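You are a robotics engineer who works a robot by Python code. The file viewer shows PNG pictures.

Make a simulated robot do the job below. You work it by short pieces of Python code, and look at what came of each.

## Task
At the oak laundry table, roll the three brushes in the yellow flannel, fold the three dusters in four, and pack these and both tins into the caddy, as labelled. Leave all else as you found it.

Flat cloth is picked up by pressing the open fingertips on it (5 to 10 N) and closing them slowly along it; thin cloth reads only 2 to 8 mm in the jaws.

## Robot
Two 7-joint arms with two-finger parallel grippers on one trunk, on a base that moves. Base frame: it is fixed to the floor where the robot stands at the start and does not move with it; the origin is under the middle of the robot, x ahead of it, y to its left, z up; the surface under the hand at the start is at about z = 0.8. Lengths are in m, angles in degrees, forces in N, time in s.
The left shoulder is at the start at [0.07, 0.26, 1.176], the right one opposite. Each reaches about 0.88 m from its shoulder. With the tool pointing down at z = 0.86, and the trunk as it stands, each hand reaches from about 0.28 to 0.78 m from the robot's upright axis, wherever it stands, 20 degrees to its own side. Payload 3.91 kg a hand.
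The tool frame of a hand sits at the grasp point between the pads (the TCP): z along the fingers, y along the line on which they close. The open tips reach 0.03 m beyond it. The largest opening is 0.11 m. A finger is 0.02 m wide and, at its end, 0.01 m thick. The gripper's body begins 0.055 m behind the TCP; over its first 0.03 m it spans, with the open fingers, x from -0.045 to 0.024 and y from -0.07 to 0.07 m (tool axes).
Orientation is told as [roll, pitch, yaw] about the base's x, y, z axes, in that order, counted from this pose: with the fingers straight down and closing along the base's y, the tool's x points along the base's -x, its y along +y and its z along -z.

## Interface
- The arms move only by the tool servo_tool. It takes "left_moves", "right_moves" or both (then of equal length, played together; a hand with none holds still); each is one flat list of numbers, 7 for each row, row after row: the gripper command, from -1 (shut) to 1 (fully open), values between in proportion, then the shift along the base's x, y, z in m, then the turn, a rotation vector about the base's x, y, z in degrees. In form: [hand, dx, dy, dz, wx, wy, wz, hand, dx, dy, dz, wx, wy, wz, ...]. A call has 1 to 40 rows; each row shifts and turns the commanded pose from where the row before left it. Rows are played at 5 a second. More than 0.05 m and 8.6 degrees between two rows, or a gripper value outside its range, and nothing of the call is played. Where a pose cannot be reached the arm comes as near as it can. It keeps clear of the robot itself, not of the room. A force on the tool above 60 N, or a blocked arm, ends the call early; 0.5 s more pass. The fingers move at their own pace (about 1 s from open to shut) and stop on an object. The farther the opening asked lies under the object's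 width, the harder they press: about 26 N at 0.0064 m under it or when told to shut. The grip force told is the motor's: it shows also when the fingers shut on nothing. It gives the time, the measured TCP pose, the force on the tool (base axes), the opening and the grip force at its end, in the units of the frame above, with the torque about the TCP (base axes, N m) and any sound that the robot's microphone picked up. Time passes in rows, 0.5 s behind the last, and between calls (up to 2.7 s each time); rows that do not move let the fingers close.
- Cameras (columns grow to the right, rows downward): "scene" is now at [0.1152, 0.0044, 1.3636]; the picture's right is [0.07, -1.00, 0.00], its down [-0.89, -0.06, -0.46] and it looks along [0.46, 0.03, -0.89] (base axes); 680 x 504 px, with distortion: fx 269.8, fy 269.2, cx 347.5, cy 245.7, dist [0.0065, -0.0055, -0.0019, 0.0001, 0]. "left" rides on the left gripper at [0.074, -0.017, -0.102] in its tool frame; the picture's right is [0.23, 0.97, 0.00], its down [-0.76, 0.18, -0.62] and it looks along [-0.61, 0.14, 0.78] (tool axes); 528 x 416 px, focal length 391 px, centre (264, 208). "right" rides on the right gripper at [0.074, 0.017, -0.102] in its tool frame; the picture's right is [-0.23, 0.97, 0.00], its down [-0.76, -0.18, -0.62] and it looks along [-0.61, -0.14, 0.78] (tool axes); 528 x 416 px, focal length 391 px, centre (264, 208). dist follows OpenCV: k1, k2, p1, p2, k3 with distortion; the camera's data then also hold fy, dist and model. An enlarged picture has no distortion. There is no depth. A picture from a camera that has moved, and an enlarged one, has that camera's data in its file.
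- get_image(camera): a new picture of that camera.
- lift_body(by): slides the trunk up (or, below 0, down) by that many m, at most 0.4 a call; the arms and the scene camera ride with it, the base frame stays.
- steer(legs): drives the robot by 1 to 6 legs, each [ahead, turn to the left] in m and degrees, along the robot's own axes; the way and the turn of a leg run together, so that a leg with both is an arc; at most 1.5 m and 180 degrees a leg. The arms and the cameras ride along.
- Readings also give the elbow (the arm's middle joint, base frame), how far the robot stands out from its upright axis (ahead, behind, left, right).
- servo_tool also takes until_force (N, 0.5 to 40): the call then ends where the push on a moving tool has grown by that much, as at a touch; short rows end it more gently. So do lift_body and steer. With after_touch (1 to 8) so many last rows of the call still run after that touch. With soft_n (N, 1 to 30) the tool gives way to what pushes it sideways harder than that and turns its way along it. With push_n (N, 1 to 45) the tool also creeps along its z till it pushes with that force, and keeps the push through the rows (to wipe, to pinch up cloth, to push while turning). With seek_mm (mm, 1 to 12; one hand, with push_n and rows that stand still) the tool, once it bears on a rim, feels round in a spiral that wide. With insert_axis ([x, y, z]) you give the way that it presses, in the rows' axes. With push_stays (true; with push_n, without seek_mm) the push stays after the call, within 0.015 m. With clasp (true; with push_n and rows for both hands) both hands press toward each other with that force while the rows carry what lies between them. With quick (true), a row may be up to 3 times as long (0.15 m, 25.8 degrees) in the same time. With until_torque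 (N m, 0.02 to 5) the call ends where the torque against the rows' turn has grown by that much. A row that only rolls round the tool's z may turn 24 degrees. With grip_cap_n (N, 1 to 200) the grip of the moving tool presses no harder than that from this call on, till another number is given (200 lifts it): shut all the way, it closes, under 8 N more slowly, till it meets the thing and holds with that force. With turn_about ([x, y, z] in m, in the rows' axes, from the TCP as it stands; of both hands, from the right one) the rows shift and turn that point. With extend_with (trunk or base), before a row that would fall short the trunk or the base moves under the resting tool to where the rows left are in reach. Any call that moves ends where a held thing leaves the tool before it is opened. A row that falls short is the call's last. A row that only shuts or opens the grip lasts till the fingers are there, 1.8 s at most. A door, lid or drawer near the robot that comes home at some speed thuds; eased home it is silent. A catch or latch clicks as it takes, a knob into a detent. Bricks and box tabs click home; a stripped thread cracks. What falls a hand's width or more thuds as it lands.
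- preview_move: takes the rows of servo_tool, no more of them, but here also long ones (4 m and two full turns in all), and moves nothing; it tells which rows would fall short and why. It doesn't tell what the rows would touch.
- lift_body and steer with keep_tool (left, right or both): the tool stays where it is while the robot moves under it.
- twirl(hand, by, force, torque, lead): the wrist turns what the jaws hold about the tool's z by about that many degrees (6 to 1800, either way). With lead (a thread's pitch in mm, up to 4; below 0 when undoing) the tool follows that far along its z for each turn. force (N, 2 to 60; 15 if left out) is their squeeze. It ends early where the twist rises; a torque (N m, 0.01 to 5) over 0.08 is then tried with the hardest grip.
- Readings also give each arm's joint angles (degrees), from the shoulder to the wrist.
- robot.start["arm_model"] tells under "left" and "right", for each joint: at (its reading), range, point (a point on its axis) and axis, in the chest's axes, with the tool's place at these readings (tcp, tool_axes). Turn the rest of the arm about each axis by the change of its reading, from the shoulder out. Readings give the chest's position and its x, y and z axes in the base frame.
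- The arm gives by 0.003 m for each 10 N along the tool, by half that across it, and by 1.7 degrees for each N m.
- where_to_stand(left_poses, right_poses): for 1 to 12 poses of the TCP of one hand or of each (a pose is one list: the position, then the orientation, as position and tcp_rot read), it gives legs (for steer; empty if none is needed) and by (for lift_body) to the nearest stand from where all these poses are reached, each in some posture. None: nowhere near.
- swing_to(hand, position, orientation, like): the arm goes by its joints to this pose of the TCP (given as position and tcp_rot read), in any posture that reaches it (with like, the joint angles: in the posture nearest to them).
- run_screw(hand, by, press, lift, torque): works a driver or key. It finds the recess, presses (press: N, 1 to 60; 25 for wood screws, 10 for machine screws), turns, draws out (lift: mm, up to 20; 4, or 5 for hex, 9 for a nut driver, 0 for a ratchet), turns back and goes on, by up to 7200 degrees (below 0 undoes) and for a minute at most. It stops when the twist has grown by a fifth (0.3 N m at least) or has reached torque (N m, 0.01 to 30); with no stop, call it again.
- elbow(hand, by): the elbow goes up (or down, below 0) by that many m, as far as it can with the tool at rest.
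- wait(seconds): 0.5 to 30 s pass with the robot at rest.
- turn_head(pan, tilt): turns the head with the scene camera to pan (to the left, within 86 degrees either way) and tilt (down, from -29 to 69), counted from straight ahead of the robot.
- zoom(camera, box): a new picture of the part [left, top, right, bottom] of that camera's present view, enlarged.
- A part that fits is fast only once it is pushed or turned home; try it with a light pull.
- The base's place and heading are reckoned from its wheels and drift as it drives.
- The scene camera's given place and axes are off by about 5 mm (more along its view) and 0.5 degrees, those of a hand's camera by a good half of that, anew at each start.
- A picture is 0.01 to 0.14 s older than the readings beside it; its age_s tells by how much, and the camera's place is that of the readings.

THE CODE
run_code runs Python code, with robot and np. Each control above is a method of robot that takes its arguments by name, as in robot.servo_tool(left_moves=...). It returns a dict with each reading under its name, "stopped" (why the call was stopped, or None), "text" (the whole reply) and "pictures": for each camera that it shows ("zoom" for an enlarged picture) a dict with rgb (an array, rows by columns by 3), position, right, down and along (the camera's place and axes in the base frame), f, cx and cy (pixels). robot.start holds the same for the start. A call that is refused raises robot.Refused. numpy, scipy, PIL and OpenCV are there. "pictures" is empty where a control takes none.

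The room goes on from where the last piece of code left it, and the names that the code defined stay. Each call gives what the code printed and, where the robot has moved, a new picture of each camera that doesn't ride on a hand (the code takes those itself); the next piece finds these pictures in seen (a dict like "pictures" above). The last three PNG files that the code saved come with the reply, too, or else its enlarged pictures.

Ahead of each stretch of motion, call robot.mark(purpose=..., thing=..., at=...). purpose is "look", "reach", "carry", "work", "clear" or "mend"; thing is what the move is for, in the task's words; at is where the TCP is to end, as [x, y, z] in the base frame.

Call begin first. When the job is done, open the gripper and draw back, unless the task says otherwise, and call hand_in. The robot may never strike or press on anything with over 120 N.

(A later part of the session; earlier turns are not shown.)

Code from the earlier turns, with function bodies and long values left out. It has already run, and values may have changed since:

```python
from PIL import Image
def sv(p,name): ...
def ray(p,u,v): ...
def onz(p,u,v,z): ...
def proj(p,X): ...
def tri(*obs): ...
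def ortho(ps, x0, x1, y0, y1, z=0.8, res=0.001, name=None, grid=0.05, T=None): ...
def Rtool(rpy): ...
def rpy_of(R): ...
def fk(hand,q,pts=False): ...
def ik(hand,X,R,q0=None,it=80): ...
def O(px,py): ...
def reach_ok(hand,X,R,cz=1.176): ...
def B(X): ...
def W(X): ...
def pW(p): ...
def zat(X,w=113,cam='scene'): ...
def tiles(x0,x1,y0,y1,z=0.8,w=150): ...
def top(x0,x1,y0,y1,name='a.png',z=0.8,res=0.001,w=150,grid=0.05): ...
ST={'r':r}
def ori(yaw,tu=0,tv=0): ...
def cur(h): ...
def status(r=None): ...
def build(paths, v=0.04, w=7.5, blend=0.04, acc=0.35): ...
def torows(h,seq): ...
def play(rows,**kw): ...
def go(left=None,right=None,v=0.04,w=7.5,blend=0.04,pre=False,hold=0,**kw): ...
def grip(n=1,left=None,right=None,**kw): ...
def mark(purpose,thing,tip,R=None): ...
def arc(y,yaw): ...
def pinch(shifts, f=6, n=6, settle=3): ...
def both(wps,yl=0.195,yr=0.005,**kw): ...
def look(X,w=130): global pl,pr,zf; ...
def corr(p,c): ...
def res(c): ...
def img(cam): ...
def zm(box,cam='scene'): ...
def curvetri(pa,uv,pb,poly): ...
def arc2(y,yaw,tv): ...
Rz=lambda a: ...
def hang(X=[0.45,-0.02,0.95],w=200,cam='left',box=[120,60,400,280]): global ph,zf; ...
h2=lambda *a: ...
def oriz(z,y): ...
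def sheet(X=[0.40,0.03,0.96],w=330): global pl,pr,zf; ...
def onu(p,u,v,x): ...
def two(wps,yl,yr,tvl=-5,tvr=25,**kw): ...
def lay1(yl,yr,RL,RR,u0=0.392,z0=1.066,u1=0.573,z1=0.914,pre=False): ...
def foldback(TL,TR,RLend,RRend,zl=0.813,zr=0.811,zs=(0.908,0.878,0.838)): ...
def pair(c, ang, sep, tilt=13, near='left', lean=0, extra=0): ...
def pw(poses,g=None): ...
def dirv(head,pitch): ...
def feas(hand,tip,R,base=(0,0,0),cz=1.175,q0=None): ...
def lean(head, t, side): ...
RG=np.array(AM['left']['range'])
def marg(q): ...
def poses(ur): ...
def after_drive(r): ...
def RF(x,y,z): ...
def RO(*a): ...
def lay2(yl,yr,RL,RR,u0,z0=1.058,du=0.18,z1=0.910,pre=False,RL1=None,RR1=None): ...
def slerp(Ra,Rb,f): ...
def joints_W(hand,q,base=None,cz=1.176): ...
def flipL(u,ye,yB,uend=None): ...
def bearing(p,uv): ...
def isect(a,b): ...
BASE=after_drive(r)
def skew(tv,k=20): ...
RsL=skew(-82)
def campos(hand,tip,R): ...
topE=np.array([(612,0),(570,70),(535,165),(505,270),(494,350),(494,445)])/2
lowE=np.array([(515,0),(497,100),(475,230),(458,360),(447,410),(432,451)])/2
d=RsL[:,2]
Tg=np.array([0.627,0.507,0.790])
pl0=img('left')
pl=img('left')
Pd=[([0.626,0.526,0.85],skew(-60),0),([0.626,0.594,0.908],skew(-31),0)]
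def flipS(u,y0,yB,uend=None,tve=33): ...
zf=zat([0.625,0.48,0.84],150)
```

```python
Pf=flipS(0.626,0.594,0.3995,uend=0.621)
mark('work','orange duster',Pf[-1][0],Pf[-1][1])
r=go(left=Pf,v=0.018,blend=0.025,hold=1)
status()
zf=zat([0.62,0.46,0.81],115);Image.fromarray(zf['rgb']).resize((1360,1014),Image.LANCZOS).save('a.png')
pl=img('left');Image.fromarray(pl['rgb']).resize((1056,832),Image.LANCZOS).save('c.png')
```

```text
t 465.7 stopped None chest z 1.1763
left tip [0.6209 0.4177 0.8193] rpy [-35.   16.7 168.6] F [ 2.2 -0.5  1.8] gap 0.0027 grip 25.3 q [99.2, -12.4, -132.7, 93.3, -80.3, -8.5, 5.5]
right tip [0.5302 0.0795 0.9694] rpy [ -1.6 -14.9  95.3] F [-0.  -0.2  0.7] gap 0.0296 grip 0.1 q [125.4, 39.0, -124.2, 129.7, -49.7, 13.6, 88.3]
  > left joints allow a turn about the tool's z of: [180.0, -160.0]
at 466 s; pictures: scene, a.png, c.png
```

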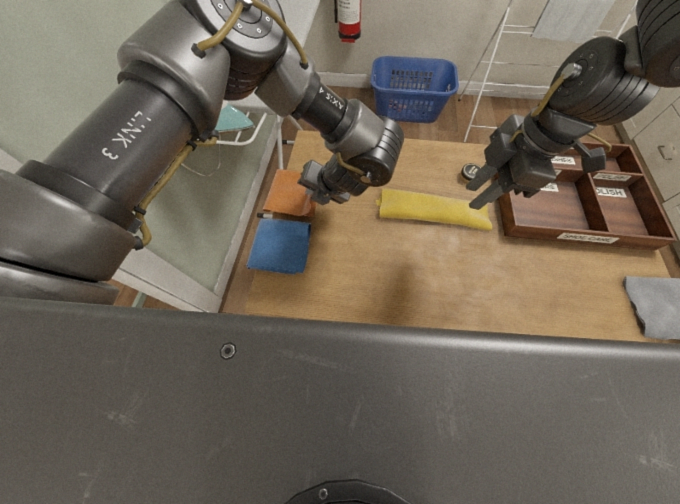

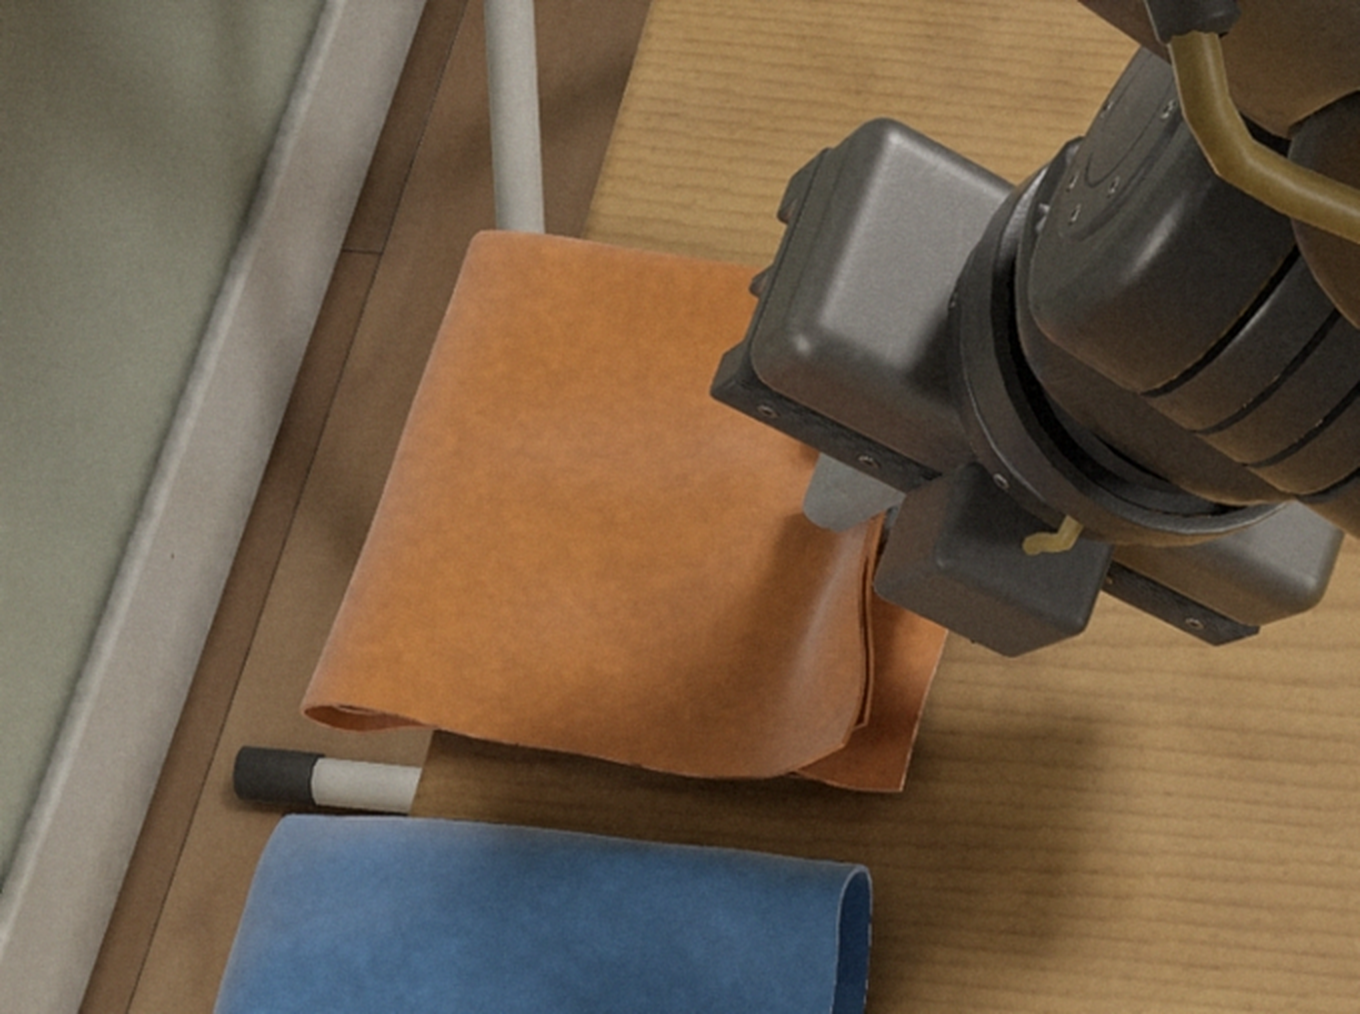

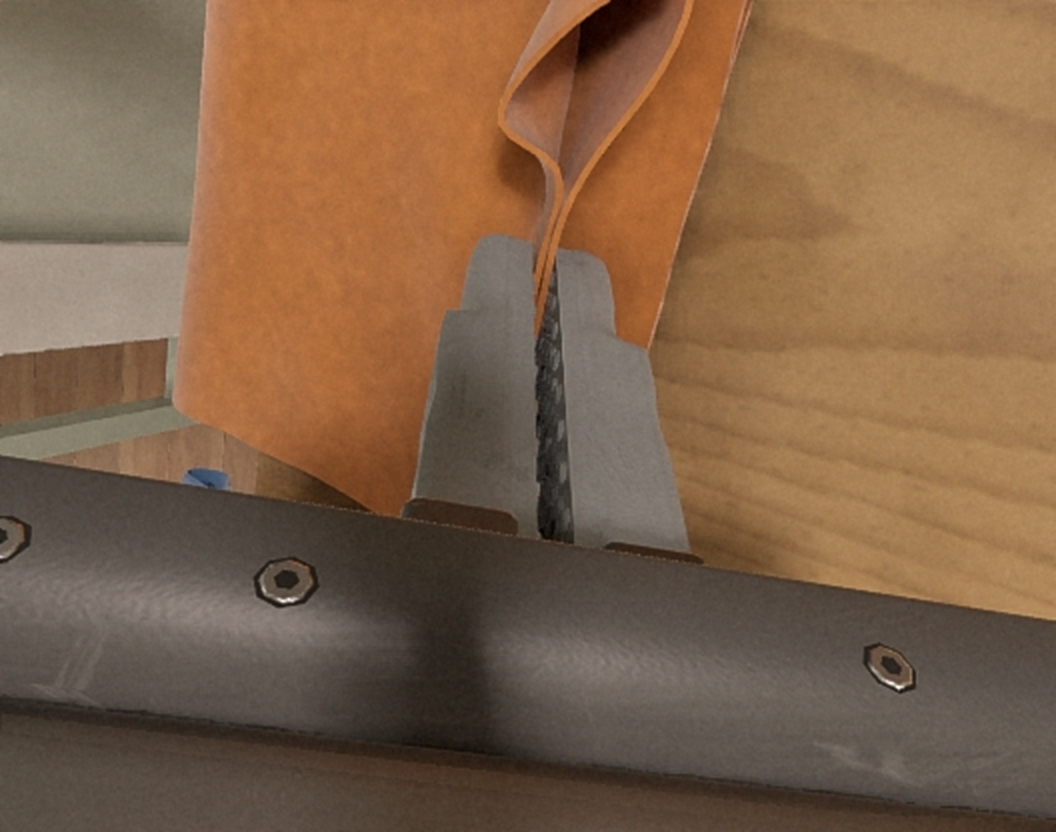

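```python
import inspect
print(status())
```

```text
t 465.7 stopped None chest z 1.1763
left tip [0.6209 0.4177 0.8193] rpy [-35.   16.7 168.6] F [ 2.2 -0.5  1.8] gap 0.0027 grip 25.3 q [99.2, -12.4, -132.7, 93.3, -80.3, -8.5, 5.5]
right tip [0.5302 0.0795 0.9694] rpy [ -1.6 -14.9  95.3] F [-0.  -0.2  0.7] gap 0.0296 grip 0.1 q [125.4, 39.0, -124.2, 129.7, -49.7, 13.6, 88.3]
  > left joints allow a turn about the tool's z of: [180.0, -160.0]
None
at 466 s; pictures: none, as the robot has not moved
```

```python
s=img('scene');Image.fromarray(s['rgb']).resize((1360,1008),Image.LANCZOS).save('c.png')
look([0.62,0.46,0.81],130)
```

```text
at 466 s; pictures: c.png, a.png, b.png
```

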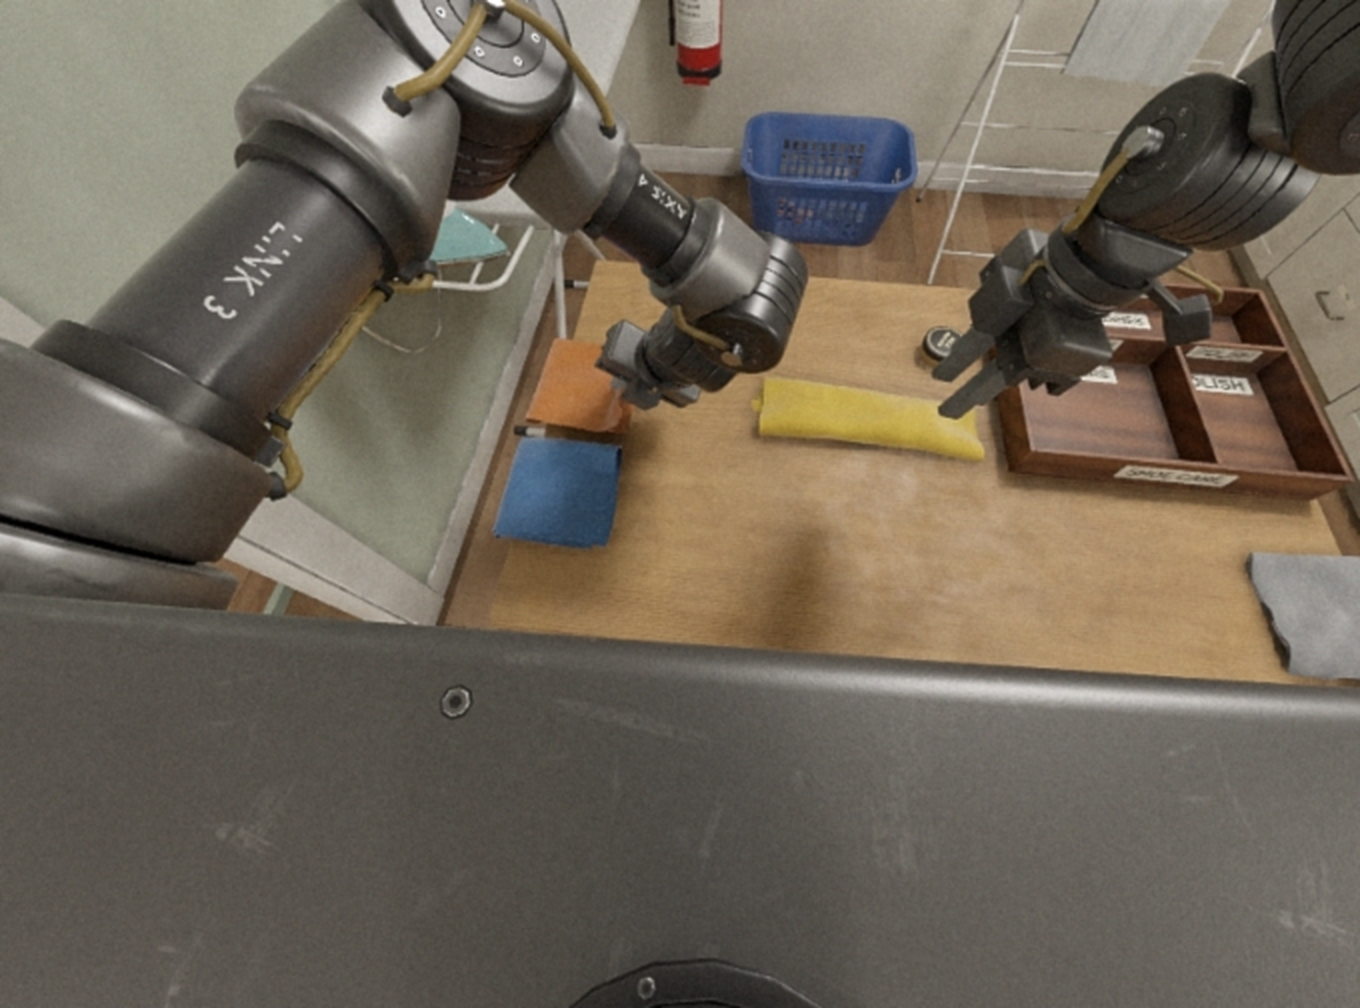

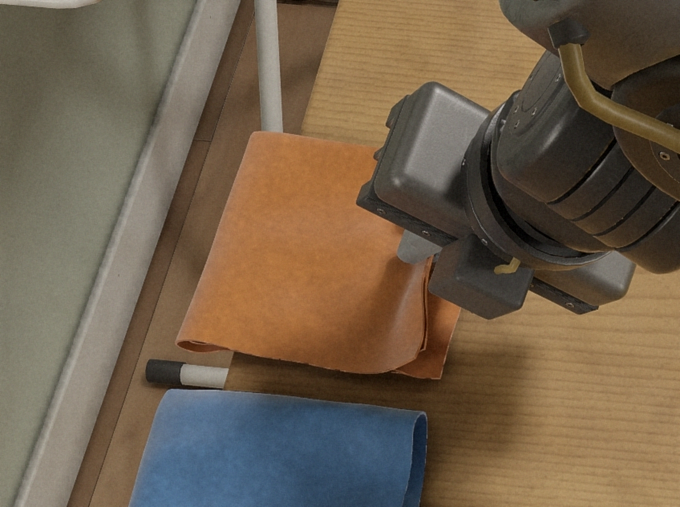

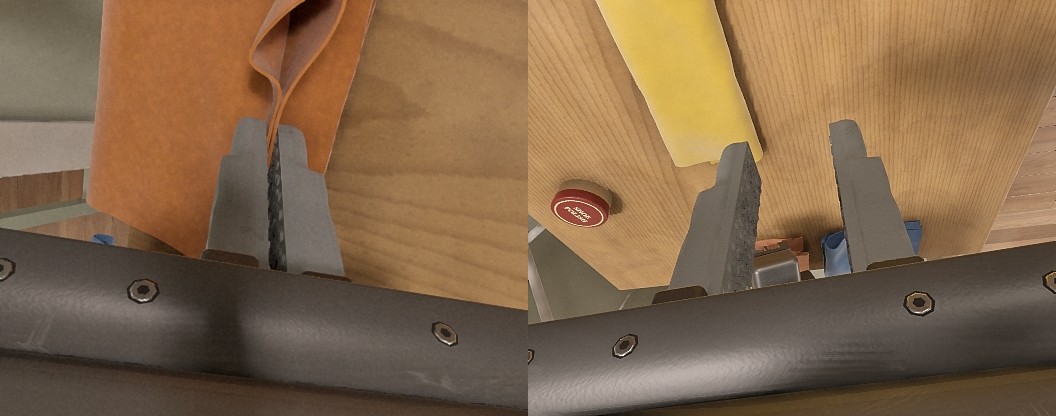

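```python
mark('clear','orange duster',[0.60,0.385,0.90],skew(5))
go(left=[([0.621,0.4147,0.820],skew(33),0.016,0.0015),([0.619,0.383,0.825],skew(26),0.016,0.008),([0.605,0.385,0.90],skew(5),0.03,0.03)],blend=0.015)
status()
look([0.55,0.46,0.81],150)
```

```text
t 468.8 stopped None chest z 1.1766
left tip [0.605  0.3856 0.8998] rpy [ -5.2  20.  178.1] F [ 0.5 -0.   0. ] gap 0.0306 grip 0.1 q [110.0, 8.7, -117.8, 114.0, -67.5, -10.6, 7.8]
right tip [0.5301 0.0796 0.9694] rpy [ -1.5 -14.9  95.3] F [ 0.  -0.1  0.8] gap 0.0296 grip 0.1 q [125.3, 39.0, -124.2, 129.7, -49.7, 13.6, 88.3]
  > left joints allow a turn about the tool's z of: [180.0, -160.0]
at 469 s; pictures: scene, a.png, b.png
```

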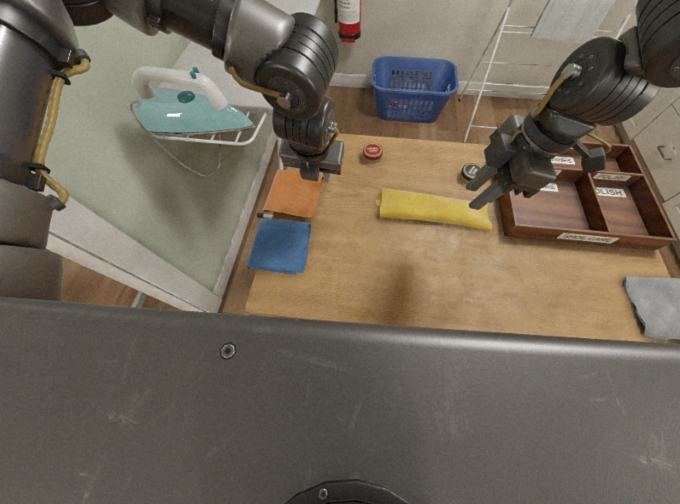

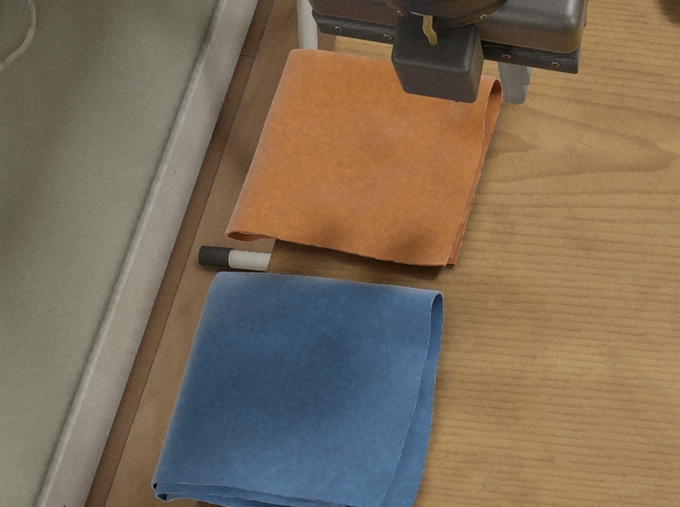

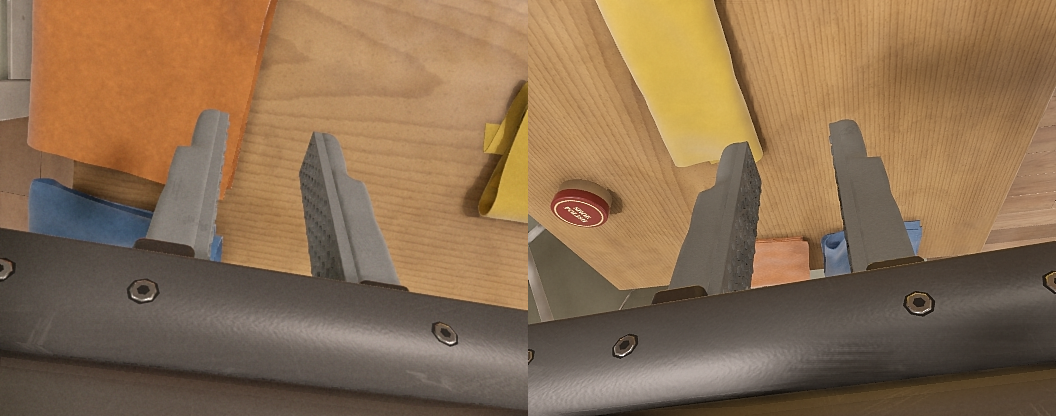

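```python
T=top(0.36,0.88,0.20,0.60,'a.png',z=0.808,res=0.0006)
T2=top(0.30,0.90,-0.50,0.30,'b.png',z=0.80,res=0.0008)
```

```text
at 469 s; pictures: a.png, b.png
```

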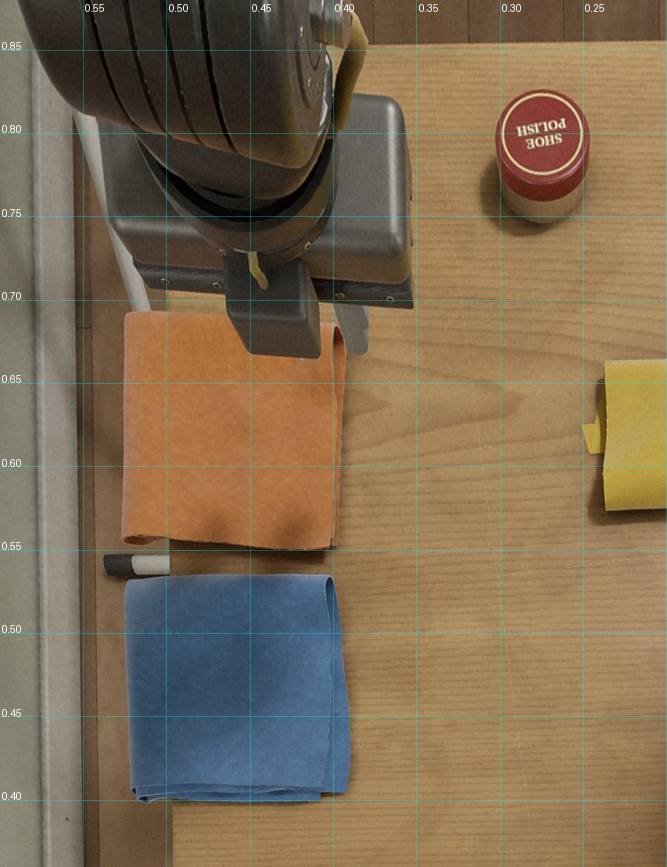

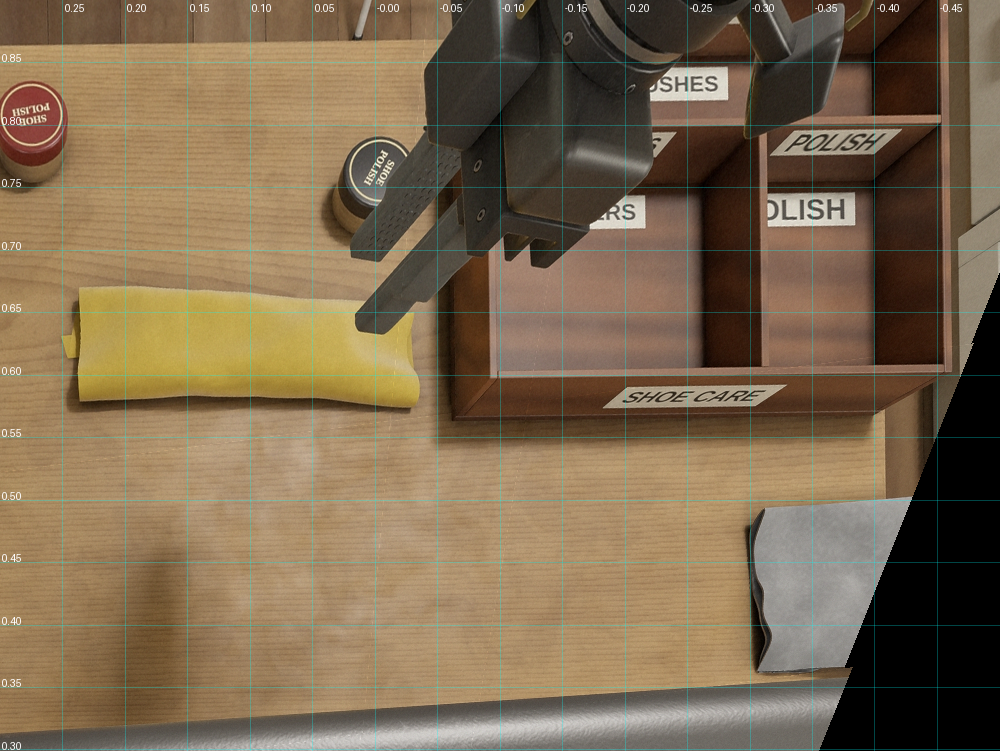

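```python
print(BASE)
qR=np.array(ST['r']['right_joints']) if 'right_joints' in ST['r'] else None
print([k for k in ST['r'].keys()])
qR=[125.3, 39.0, -124.2, 129.7, -49.7, 13.6, 88.3];qL=[110.0, 8.7, -117.8, 114.0, -67.5, -10.6, 7.8]
for nm,tip,R in [('rollpick',[0.619,0.105,0.806],ori(90)),('rollplace',[0.797,-0.235,0.833],ori(90)),('rollplace hi',[0.77,-0.235,0.92],ori(90)),('rollplace t',[0.797,-0.235,0.833],ori(90,8)),
   ('black',[0.737,0.015,0.81],ori(90)),('black0',[0.737,0.015,0.81],ori(45)),('red',[0.778,0.275,0.81],ori(90)),('red2',[0.778,0.275,0.81],ori(120,8,5)),
   ('pol far',[0.70,-0.335,0.815],ori(0)),('pol near',[0.61,-0.335,0.815],ori(0)),('pol far90',[0.70,-0.335,0.815],ori(90)),('pol far 180',[0.70,-0.335,0.815],ori(180))]:
    q,e=feas('right',tip,R,BASE,1.176,qR);print(nm,q,e,marg(q))
print(RG)
```

```text
(np.float64(0.0887719996686723), np.float64(0.24642293333783938), np.float64(3.9483551791865446))
['stopped', 'text', 'time', 'left_position', 'left_tcp_rot', 'left_ft_force', 'left_torque', 'left_finger_gap', 'left_grasp_force', 'left_joint angles', 'left_elbow', 'right_position', 'right_tcp_rot', 'right_ft_force', 'right_torque', 'right_finger_gap', 'right_grasp_force', 'right_joint angles', 'right_elbow', "left joints allow a turn about the tool's z of", 'trunk travel left (down, up)', 'robot x, y, heading', 'stands out', 'chest position', 'chest axes', 'head pan, tilt', 'pictures']
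rollpick [ 104.   17. -132.  100.  -51.    7.   85.] 0.0 33
rollplace [  89.   24. -146.   20.  -58.   51.   17.] 0.0194 5
rollplace hi [ 101.   27. -146.   29.  -71.   49.   10.] 0.0002 13
rollplace t [  98.   32. -146.   44.  -44.   36.   31.] 0.0001 29
black [ 101.   18. -138.   71.  -50.   24.   60.] 0.0 34
black0 [ 100.   19. -134.   70.  -54.   22.  103.] 0.0001 30
red [  86.  -22. -146.   17.  -59.   48.   60.] 0.0219 1
red2 [  94.  -13. -140.   42.  -44.   32.   46.] 0.0 10
pol far [  97.   44. -144.   45.  -55.   36.  105.] 0.0001 29
pol near [ 110.   60. -144.   76.  -56.   18.  110.] 0.0 28
pol far90 [  98.   44. -146.   46.  -53.   37.   16.] 0.0 31
pol far 180 [  98.   44. -146.   46.  -53.   37.  -74.] 0.0001 31
[[ -66.  170.]
 [ -23.  147.]
 [-147.  147.]
 [   2.  144.]
 [ -84.   84.]
 [-115.  115.]
 [-172.  172.]]
at 469 s; pictures: none, as the robot has not moved
```

```python
pr=img('right')
a=ortho(pr,0.50,0.85,-0.05,0.35,z=0.83,res=0.0007,name='a.png')
T=tiles(0.5,0.9,-0.46,0.35,0.83,130)
ortho(T,0.50,0.85,-0.05,0.35,z=0.83,res=0.0007,name='b.png')
Image.fromarray(np.hstack([np.array(Image.open('a.png')),np.array(Image.open('b.png'))])).save('a.png')
ortho(T,0.52,0.90,-0.45,-0.02,z=0.853,res=0.0005,name='b.png')
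z=zat([0.62,0.2,0.82],90);sv(z,'c.png')
```

```text
at 469 s; pictures: a.png, b.png, c.png
```

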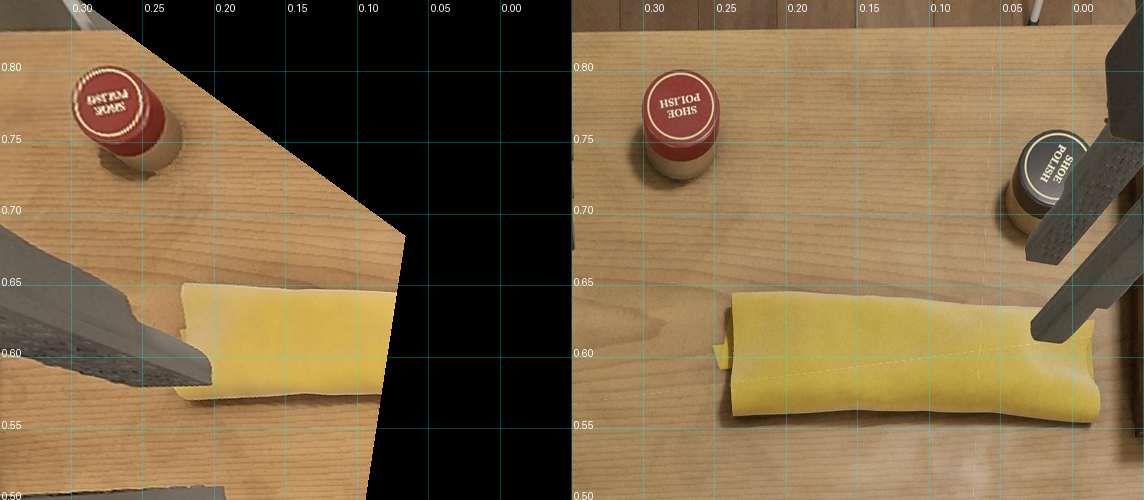

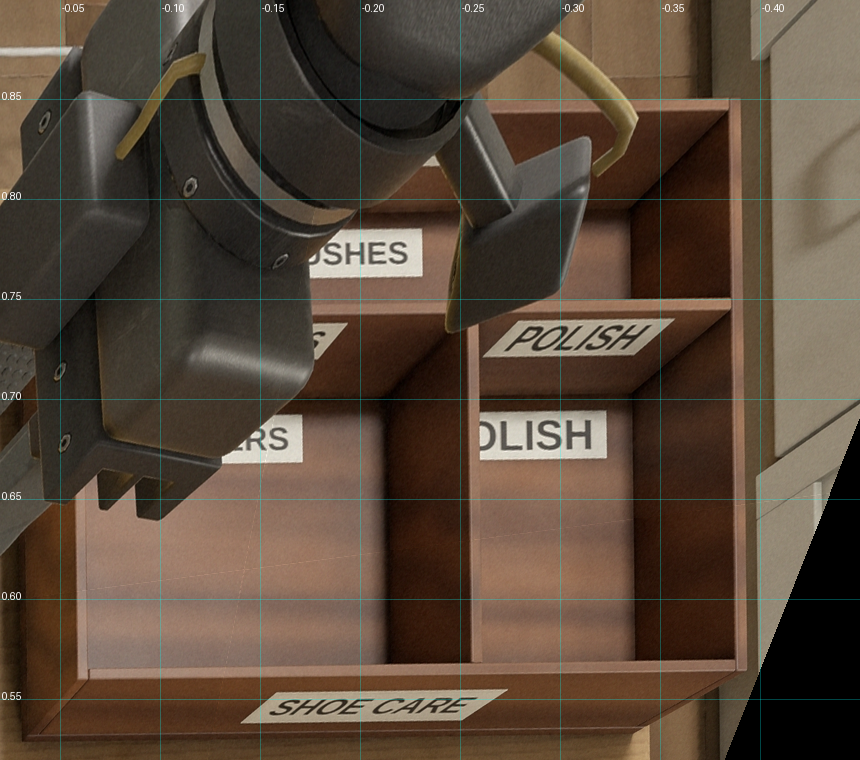

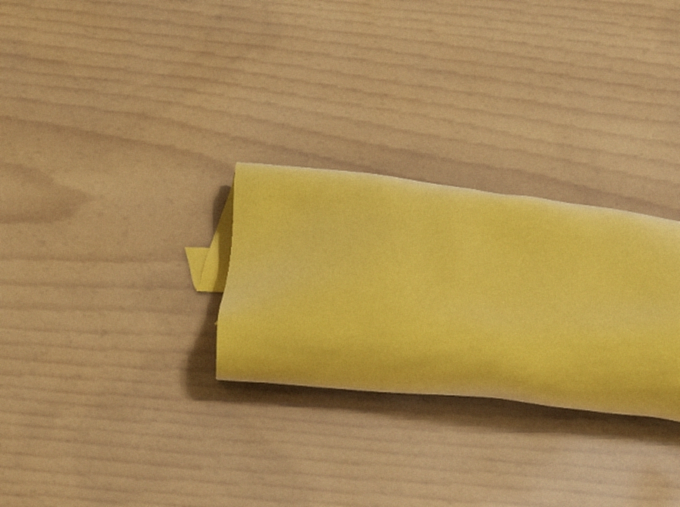

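```python
q=qL
for tip,R in [([0.53,0.49,0.91],ori(180,8,-35)),([0.468,0.56,0.85],ori(180,0,-70)),([0.468,0.56,0.80],ori(180,0,-82)),([0.468,0.506,0.795],ori(180,0,-82)),([0.622,0.56,0.80],skew(-82)),([0.622,0.506,0.795],skew(-82))]:
    q,e=feas('left',tip,R,BASE,1.176,q);print(q,e,marg(q));print(joints_W('left',q)[[3,5,6]].round(3).tolist(),campos('left',tip,R).round(3))
go(left=[([0.53,0.49,0.91],ori(180,8,-35),0.05),([0.468,0.565,0.85],ori(180,0,-70),0.05)],right=[([0.60,0.10,0.93],ori(89,0,4),0.10),([0.615,0.108,0.875],ori(88.5),0.10)],pre=True)
```

```text
[ 102.   58. -114.  123.  -41.    9.  -29.] 0.0 21
[[0.341, 0.831, 1.211], [0.5, 0.614, 1.085], [0.507, 0.583, 1.04]] [0.587 0.582 1.017]
[  79.   71. -119.  101.  -14.   51.  -50.] 0.0 43
[[0.259, 0.869, 1.133], [0.467, 0.772, 0.925], [0.468, 0.72, 0.906]] [0.542 0.69  0.879]
[  60.   63. -114.   86.    5.   65.  -46.] 0.0 50
[[0.282, 0.846, 1.067], [0.467, 0.777, 0.826], [0.467, 0.722, 0.818]] [0.542 0.693 0.802]
[  59.   60. -113.   92.    6.   57.  -46.] 0.0 52
[[0.296, 0.836, 1.056], [0.468, 0.721, 0.824], [0.468, 0.666, 0.817]] [0.542 0.639 0.797]
[ 52.  54. -97.  72.  16.  54. -30.] 0.0 57
[[0.313, 0.811, 1.021], [0.546, 0.762, 0.825], [0.565, 0.711, 0.818]] [0.646 0.71  0.804]
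[ 53.  52. -99.  78.  15.  46. -32.] 0.0 63
[[0.323, 0.803, 1.018], [0.545, 0.712, 0.823], [0.564, 0.661, 0.815]] [0.646 0.656 0.799]
12 rows: every row is in reach
at 469 s; pictures: scene
```

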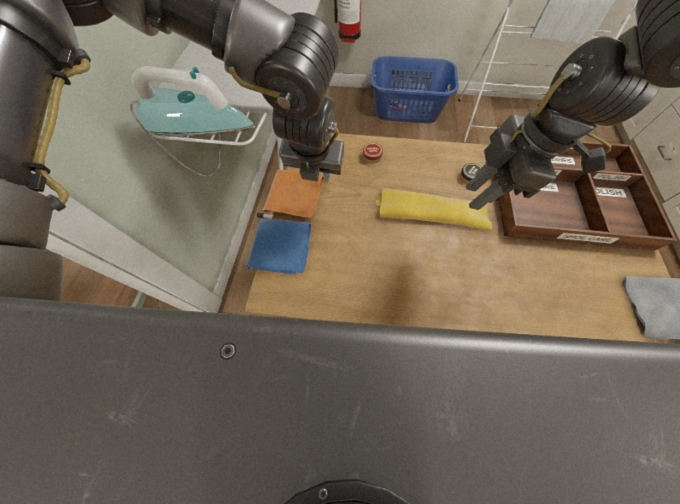

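```python
mark('reach','flannel roll with the brushes',[0.615,0.108,0.806],ori(88.5))
go(left=[([0.53,0.49,0.91],ori(180,8,-35),0.05),([0.468,0.555,0.84],ori(180,0,-72),0.05)],right=[([0.60,0.10,0.93],ori(89,0,4),0.10),([0.615,0.108,0.87],ori(88.5),0.10)])
status()
pr=img('right');pl=img('left')
Image.fromarray(np.hstack([pl['rgb'],pr['rgb']])).save('b.png')
ortho(pr,0.52,0.72,0.0,0.28,z=0.82,res=0.0004,name='a.png',grid=0.02)
```

```text
t 471.9 stopped None chest z 1.1756
left tip [0.4681 0.5548 0.8402] rpy [ 72.1   0.  179.9] F [-0.3  1.7 -4.3] gap 0.0485 grip 0.0 q [74.6, 69.6, -116.7, 99.9, -11.8, 52.4, -50.6]
right tip [0.615  0.1079 0.87  ] rpy [ 0.2  0.3 88.5] F [-0.1 -0.5  0.7] gap 0.0982 grip 0.0 q [109.9, 18.8, -126.0, 104.4, -57.6, 11.5, 88.3]
  > left joints allow a turn about the tool's z of: [130.0, -230.0]
  > right joints allow a turn about the tool's z of: [90.0, -260.0]
at 472 s; pictures: scene, b.png, a.png
```

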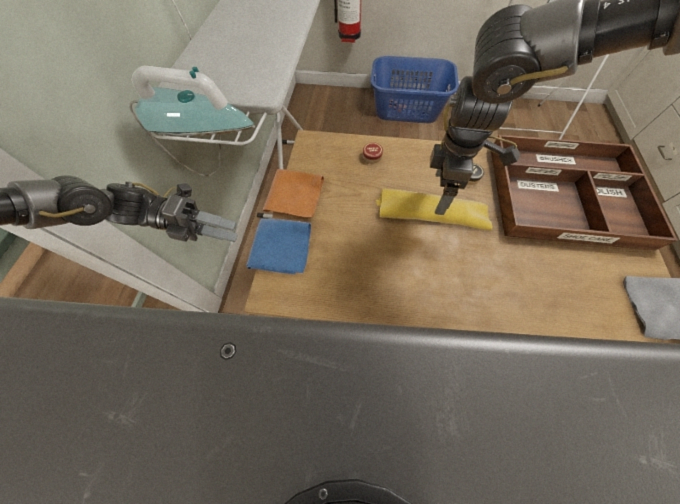

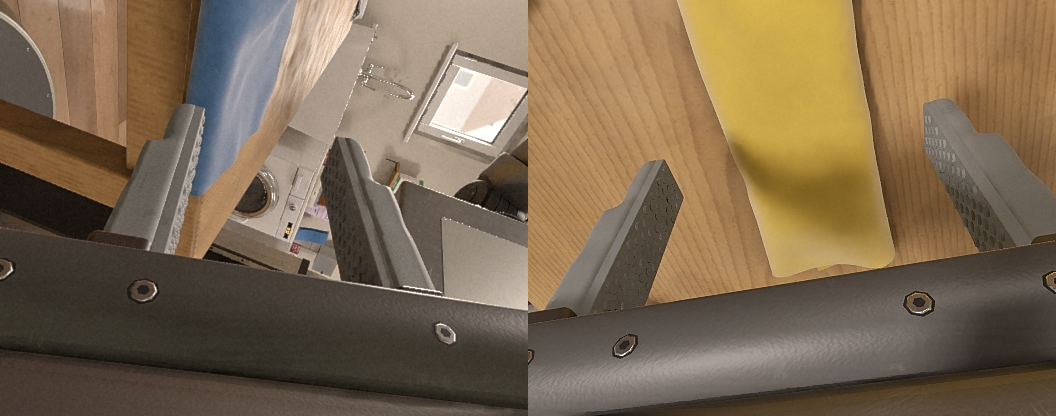

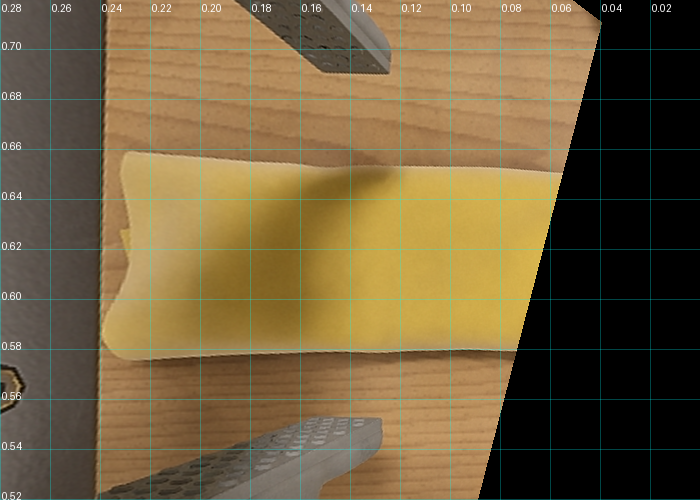

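```python
T=tiles(0.5,0.9,-0.46,0.05,0.83,130)
ortho(T,0.52,0.90,-0.45,0.05,z=0.85,res=0.0005,name='a.png')
zc=zat([0.70,-0.23,0.83],200);Image.fromarray(zc['rgb']).resize((1360,1014),Image.LANCZOS).save('b.png')
```

```text
at 472 s; pictures: a.png, b.png
```

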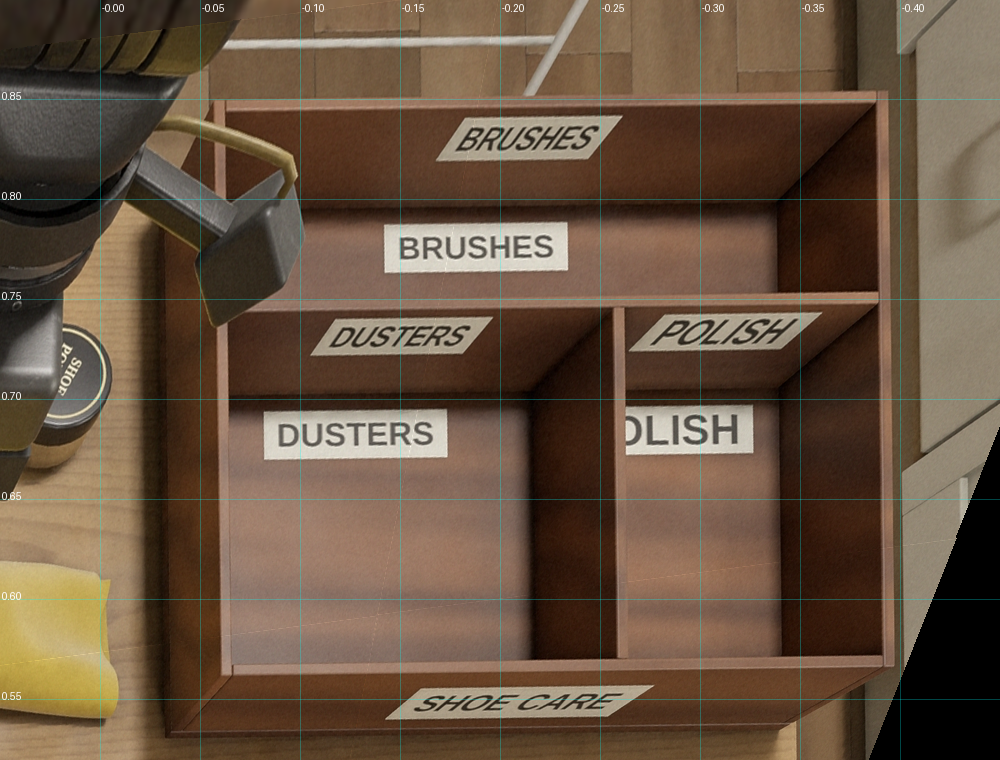

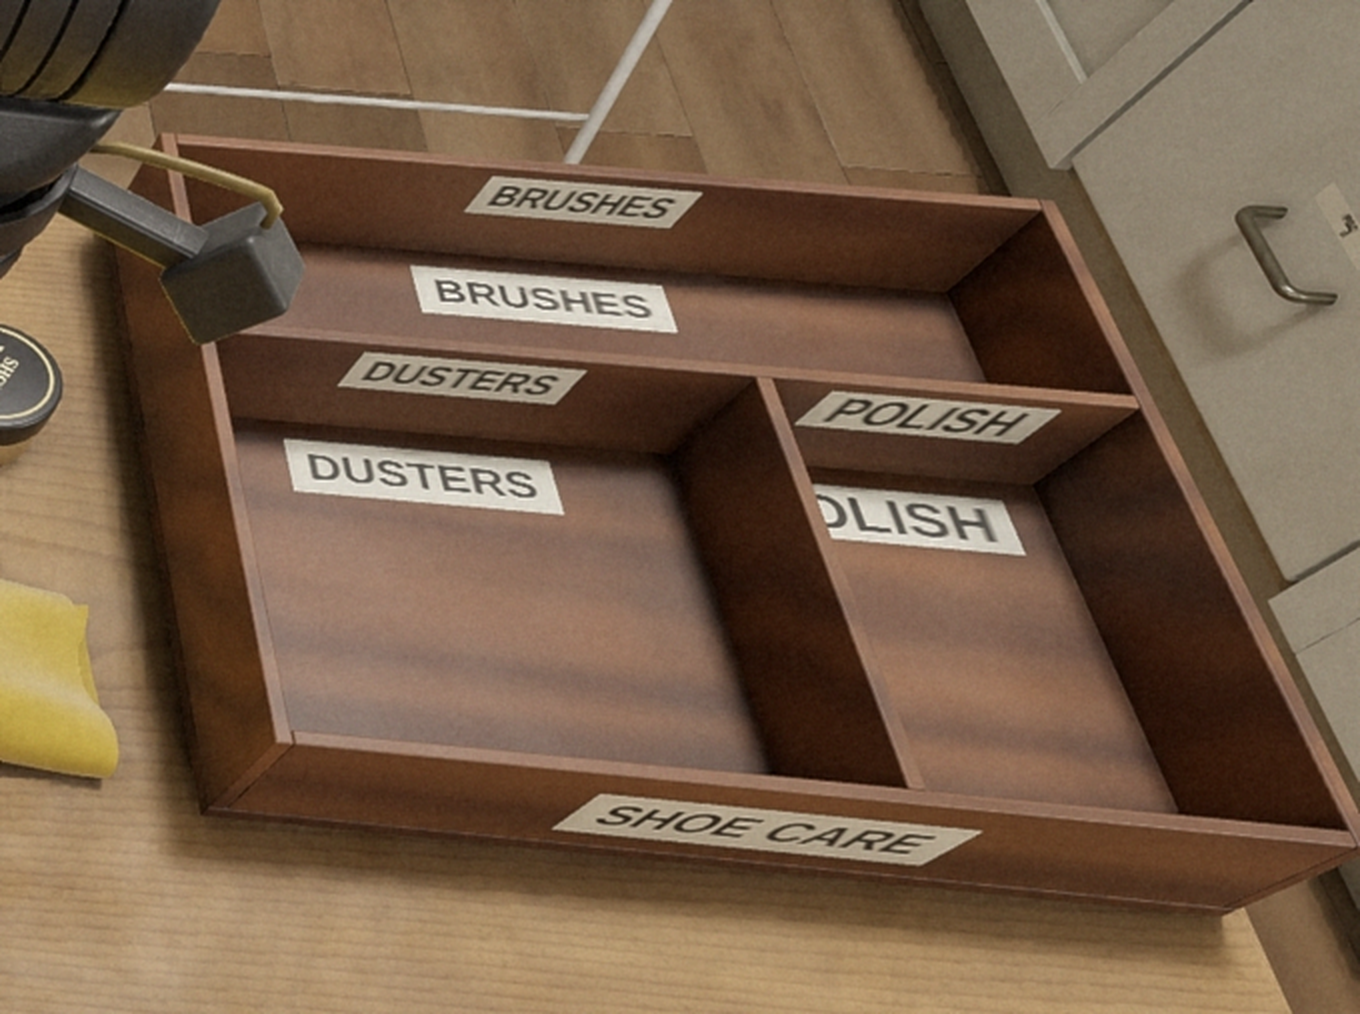

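```python
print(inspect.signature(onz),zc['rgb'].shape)
def P2(p,u,v,z):return np.array(onz(p,u/2,v/2,z)).ravel()
for b,t in (((205,812),(277,741)),((1225,912),(1358,846))):
    Bq=P2(zc,*b,0.8)
    best=min(np.arange(0.83,0.88,0.0005),key=lambda z:np.linalg.norm(P2(zc,*t,z)[:2]-Bq[:2]))
    print(Bq.round(4),best,P2(zc,*t,best).round(4))
for nm,uv in dict(farL_in=(178,141),farR_in=(1040,211),divL_near=(217,344),divR_near=(1138,408),divR_far=(1133,396),frontL_in=(292,731),frontR_in=(1338,831),mid_far_L=(757,377),mid_near_L=(908,787)).items():
    print(nm,P2(zc,*uv,0.853).round(4),P2(zc,*uv,0.85).round(4))
```

```text
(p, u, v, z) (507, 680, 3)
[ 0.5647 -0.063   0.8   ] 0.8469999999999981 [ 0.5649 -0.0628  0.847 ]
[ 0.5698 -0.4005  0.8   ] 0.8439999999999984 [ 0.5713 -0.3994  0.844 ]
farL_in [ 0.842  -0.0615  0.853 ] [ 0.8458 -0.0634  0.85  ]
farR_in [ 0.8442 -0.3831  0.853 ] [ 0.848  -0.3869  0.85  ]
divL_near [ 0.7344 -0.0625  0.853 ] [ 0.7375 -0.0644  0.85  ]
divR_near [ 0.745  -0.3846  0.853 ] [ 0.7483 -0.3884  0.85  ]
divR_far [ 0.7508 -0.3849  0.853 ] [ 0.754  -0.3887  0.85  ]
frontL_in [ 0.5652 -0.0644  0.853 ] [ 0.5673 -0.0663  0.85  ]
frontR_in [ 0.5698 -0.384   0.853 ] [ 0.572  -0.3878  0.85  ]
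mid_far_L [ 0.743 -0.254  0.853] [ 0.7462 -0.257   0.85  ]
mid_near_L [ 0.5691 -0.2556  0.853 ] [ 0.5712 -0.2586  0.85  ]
at 472 s; pictures: none, as the robot has not moved
```

```python
go(right=[([0.6165,0.108,0.807],ori(88.5),0.094)],v=0.025)
grip(3,right=0.0,grip_cap_n=12)
status()
pr=img('right');z=zat([0.62,0.1,0.82],170)
Image.fromarray(pr['rgb']).resize((1056,832),Image.LANCZOS).save('b.png');sv(z,'a.png')
```

```text
t 475.9 stopped None chest z 1.1756
left tip [0.4676 0.5549 0.8399] rpy [ 72.1   0.  179.9] F [-0.3  1.7 -4.2] gap 0.0485 grip 0.1 q [74.6, 69.6, -116.8, 99.9, -11.8, 52.4, -50.6]
right tip [0.6159 0.1078 0.8077] rpy [-0.4 -0.2 88.6] F [-1.6 -0.7  3.2] gap 0.0568 grip 11.0 q [102.1, 18.2, -127.4, 101.0, -54.9, 4.9, 86.0]
  > right joints allow a turn about the tool's z of: [90.0, -260.0]
at 478 s; pictures: scene, b.png, a.png
```

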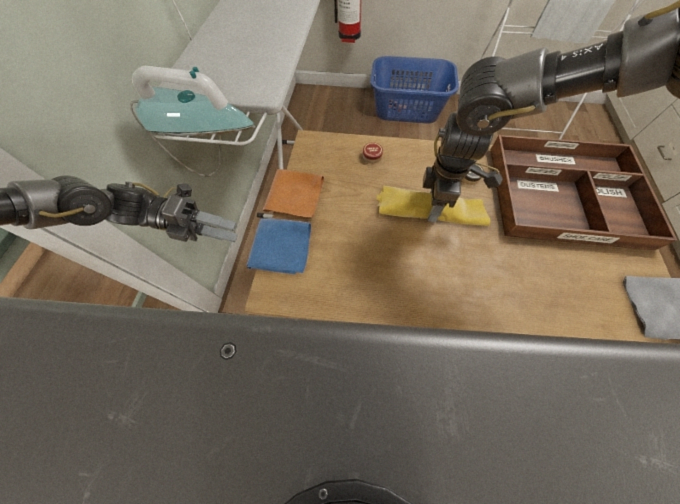

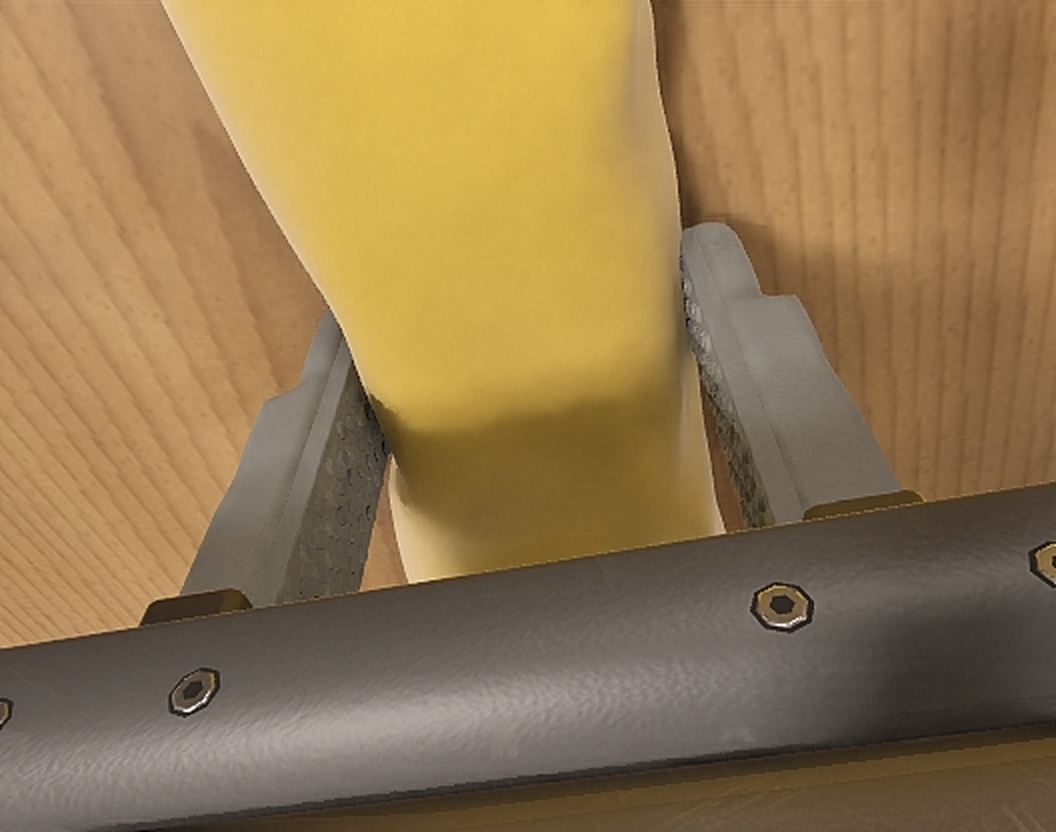

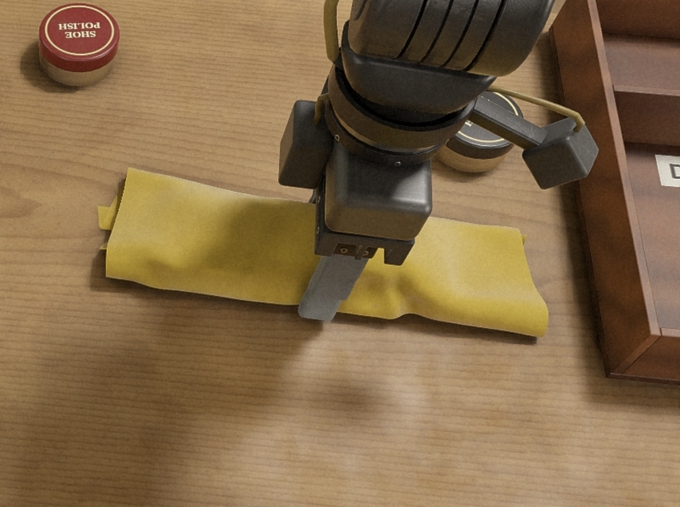

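```python
mark('carry','flannel roll with the brushes',[0.803,-0.228,0.83],ori(90.5,6))
go(right=[([0.6165,0.108,0.85],ori(88.5),0.0,0.012),([0.635,0.09,0.92],ori(89,1),0.0,0.022)],blend=0.025)
status()
pr=img('right');z=zat([0.63,0.09,0.90],220)
Image.fromarray(pr['rgb']).resize((1056,832),Image.LANCZOS).save('b.png');Image.fromarray(z['rgb']).resize((1360,1014),Image.LANCZOS).save('a.png')
```

```text
t 479.8 stopped stopped in row 6 (right hand): the held thing left the tool; the commanded pose is now the measured one chest z 1.1756
left tip [0.4677 0.555  0.84  ] rpy [ 72.1   0.  179.9] F [-0.4  1.8 -4.4] gap 0.0485 grip 0.1 q [74.6, 69.6, -116.8, 99.9, -11.8, 52.4, -50.6]
right tip [0.6191 0.1056 0.8557] rpy [ 0.2 -0.1 88.5] F [-0.2  0.2  0.7] gap 0.0289 grip 0.0 q [107.2, 19.5, -124.9, 102.6, -58.4, 10.0, 86.3]
  > right joints allow a turn about the tool's z of: [90.0, -260.0]
  > stopped in row 6 (right hand): the held thing left the tool; the commanded pose is now the measured one
at 481 s; pictures: scene, b.png, a.png
```

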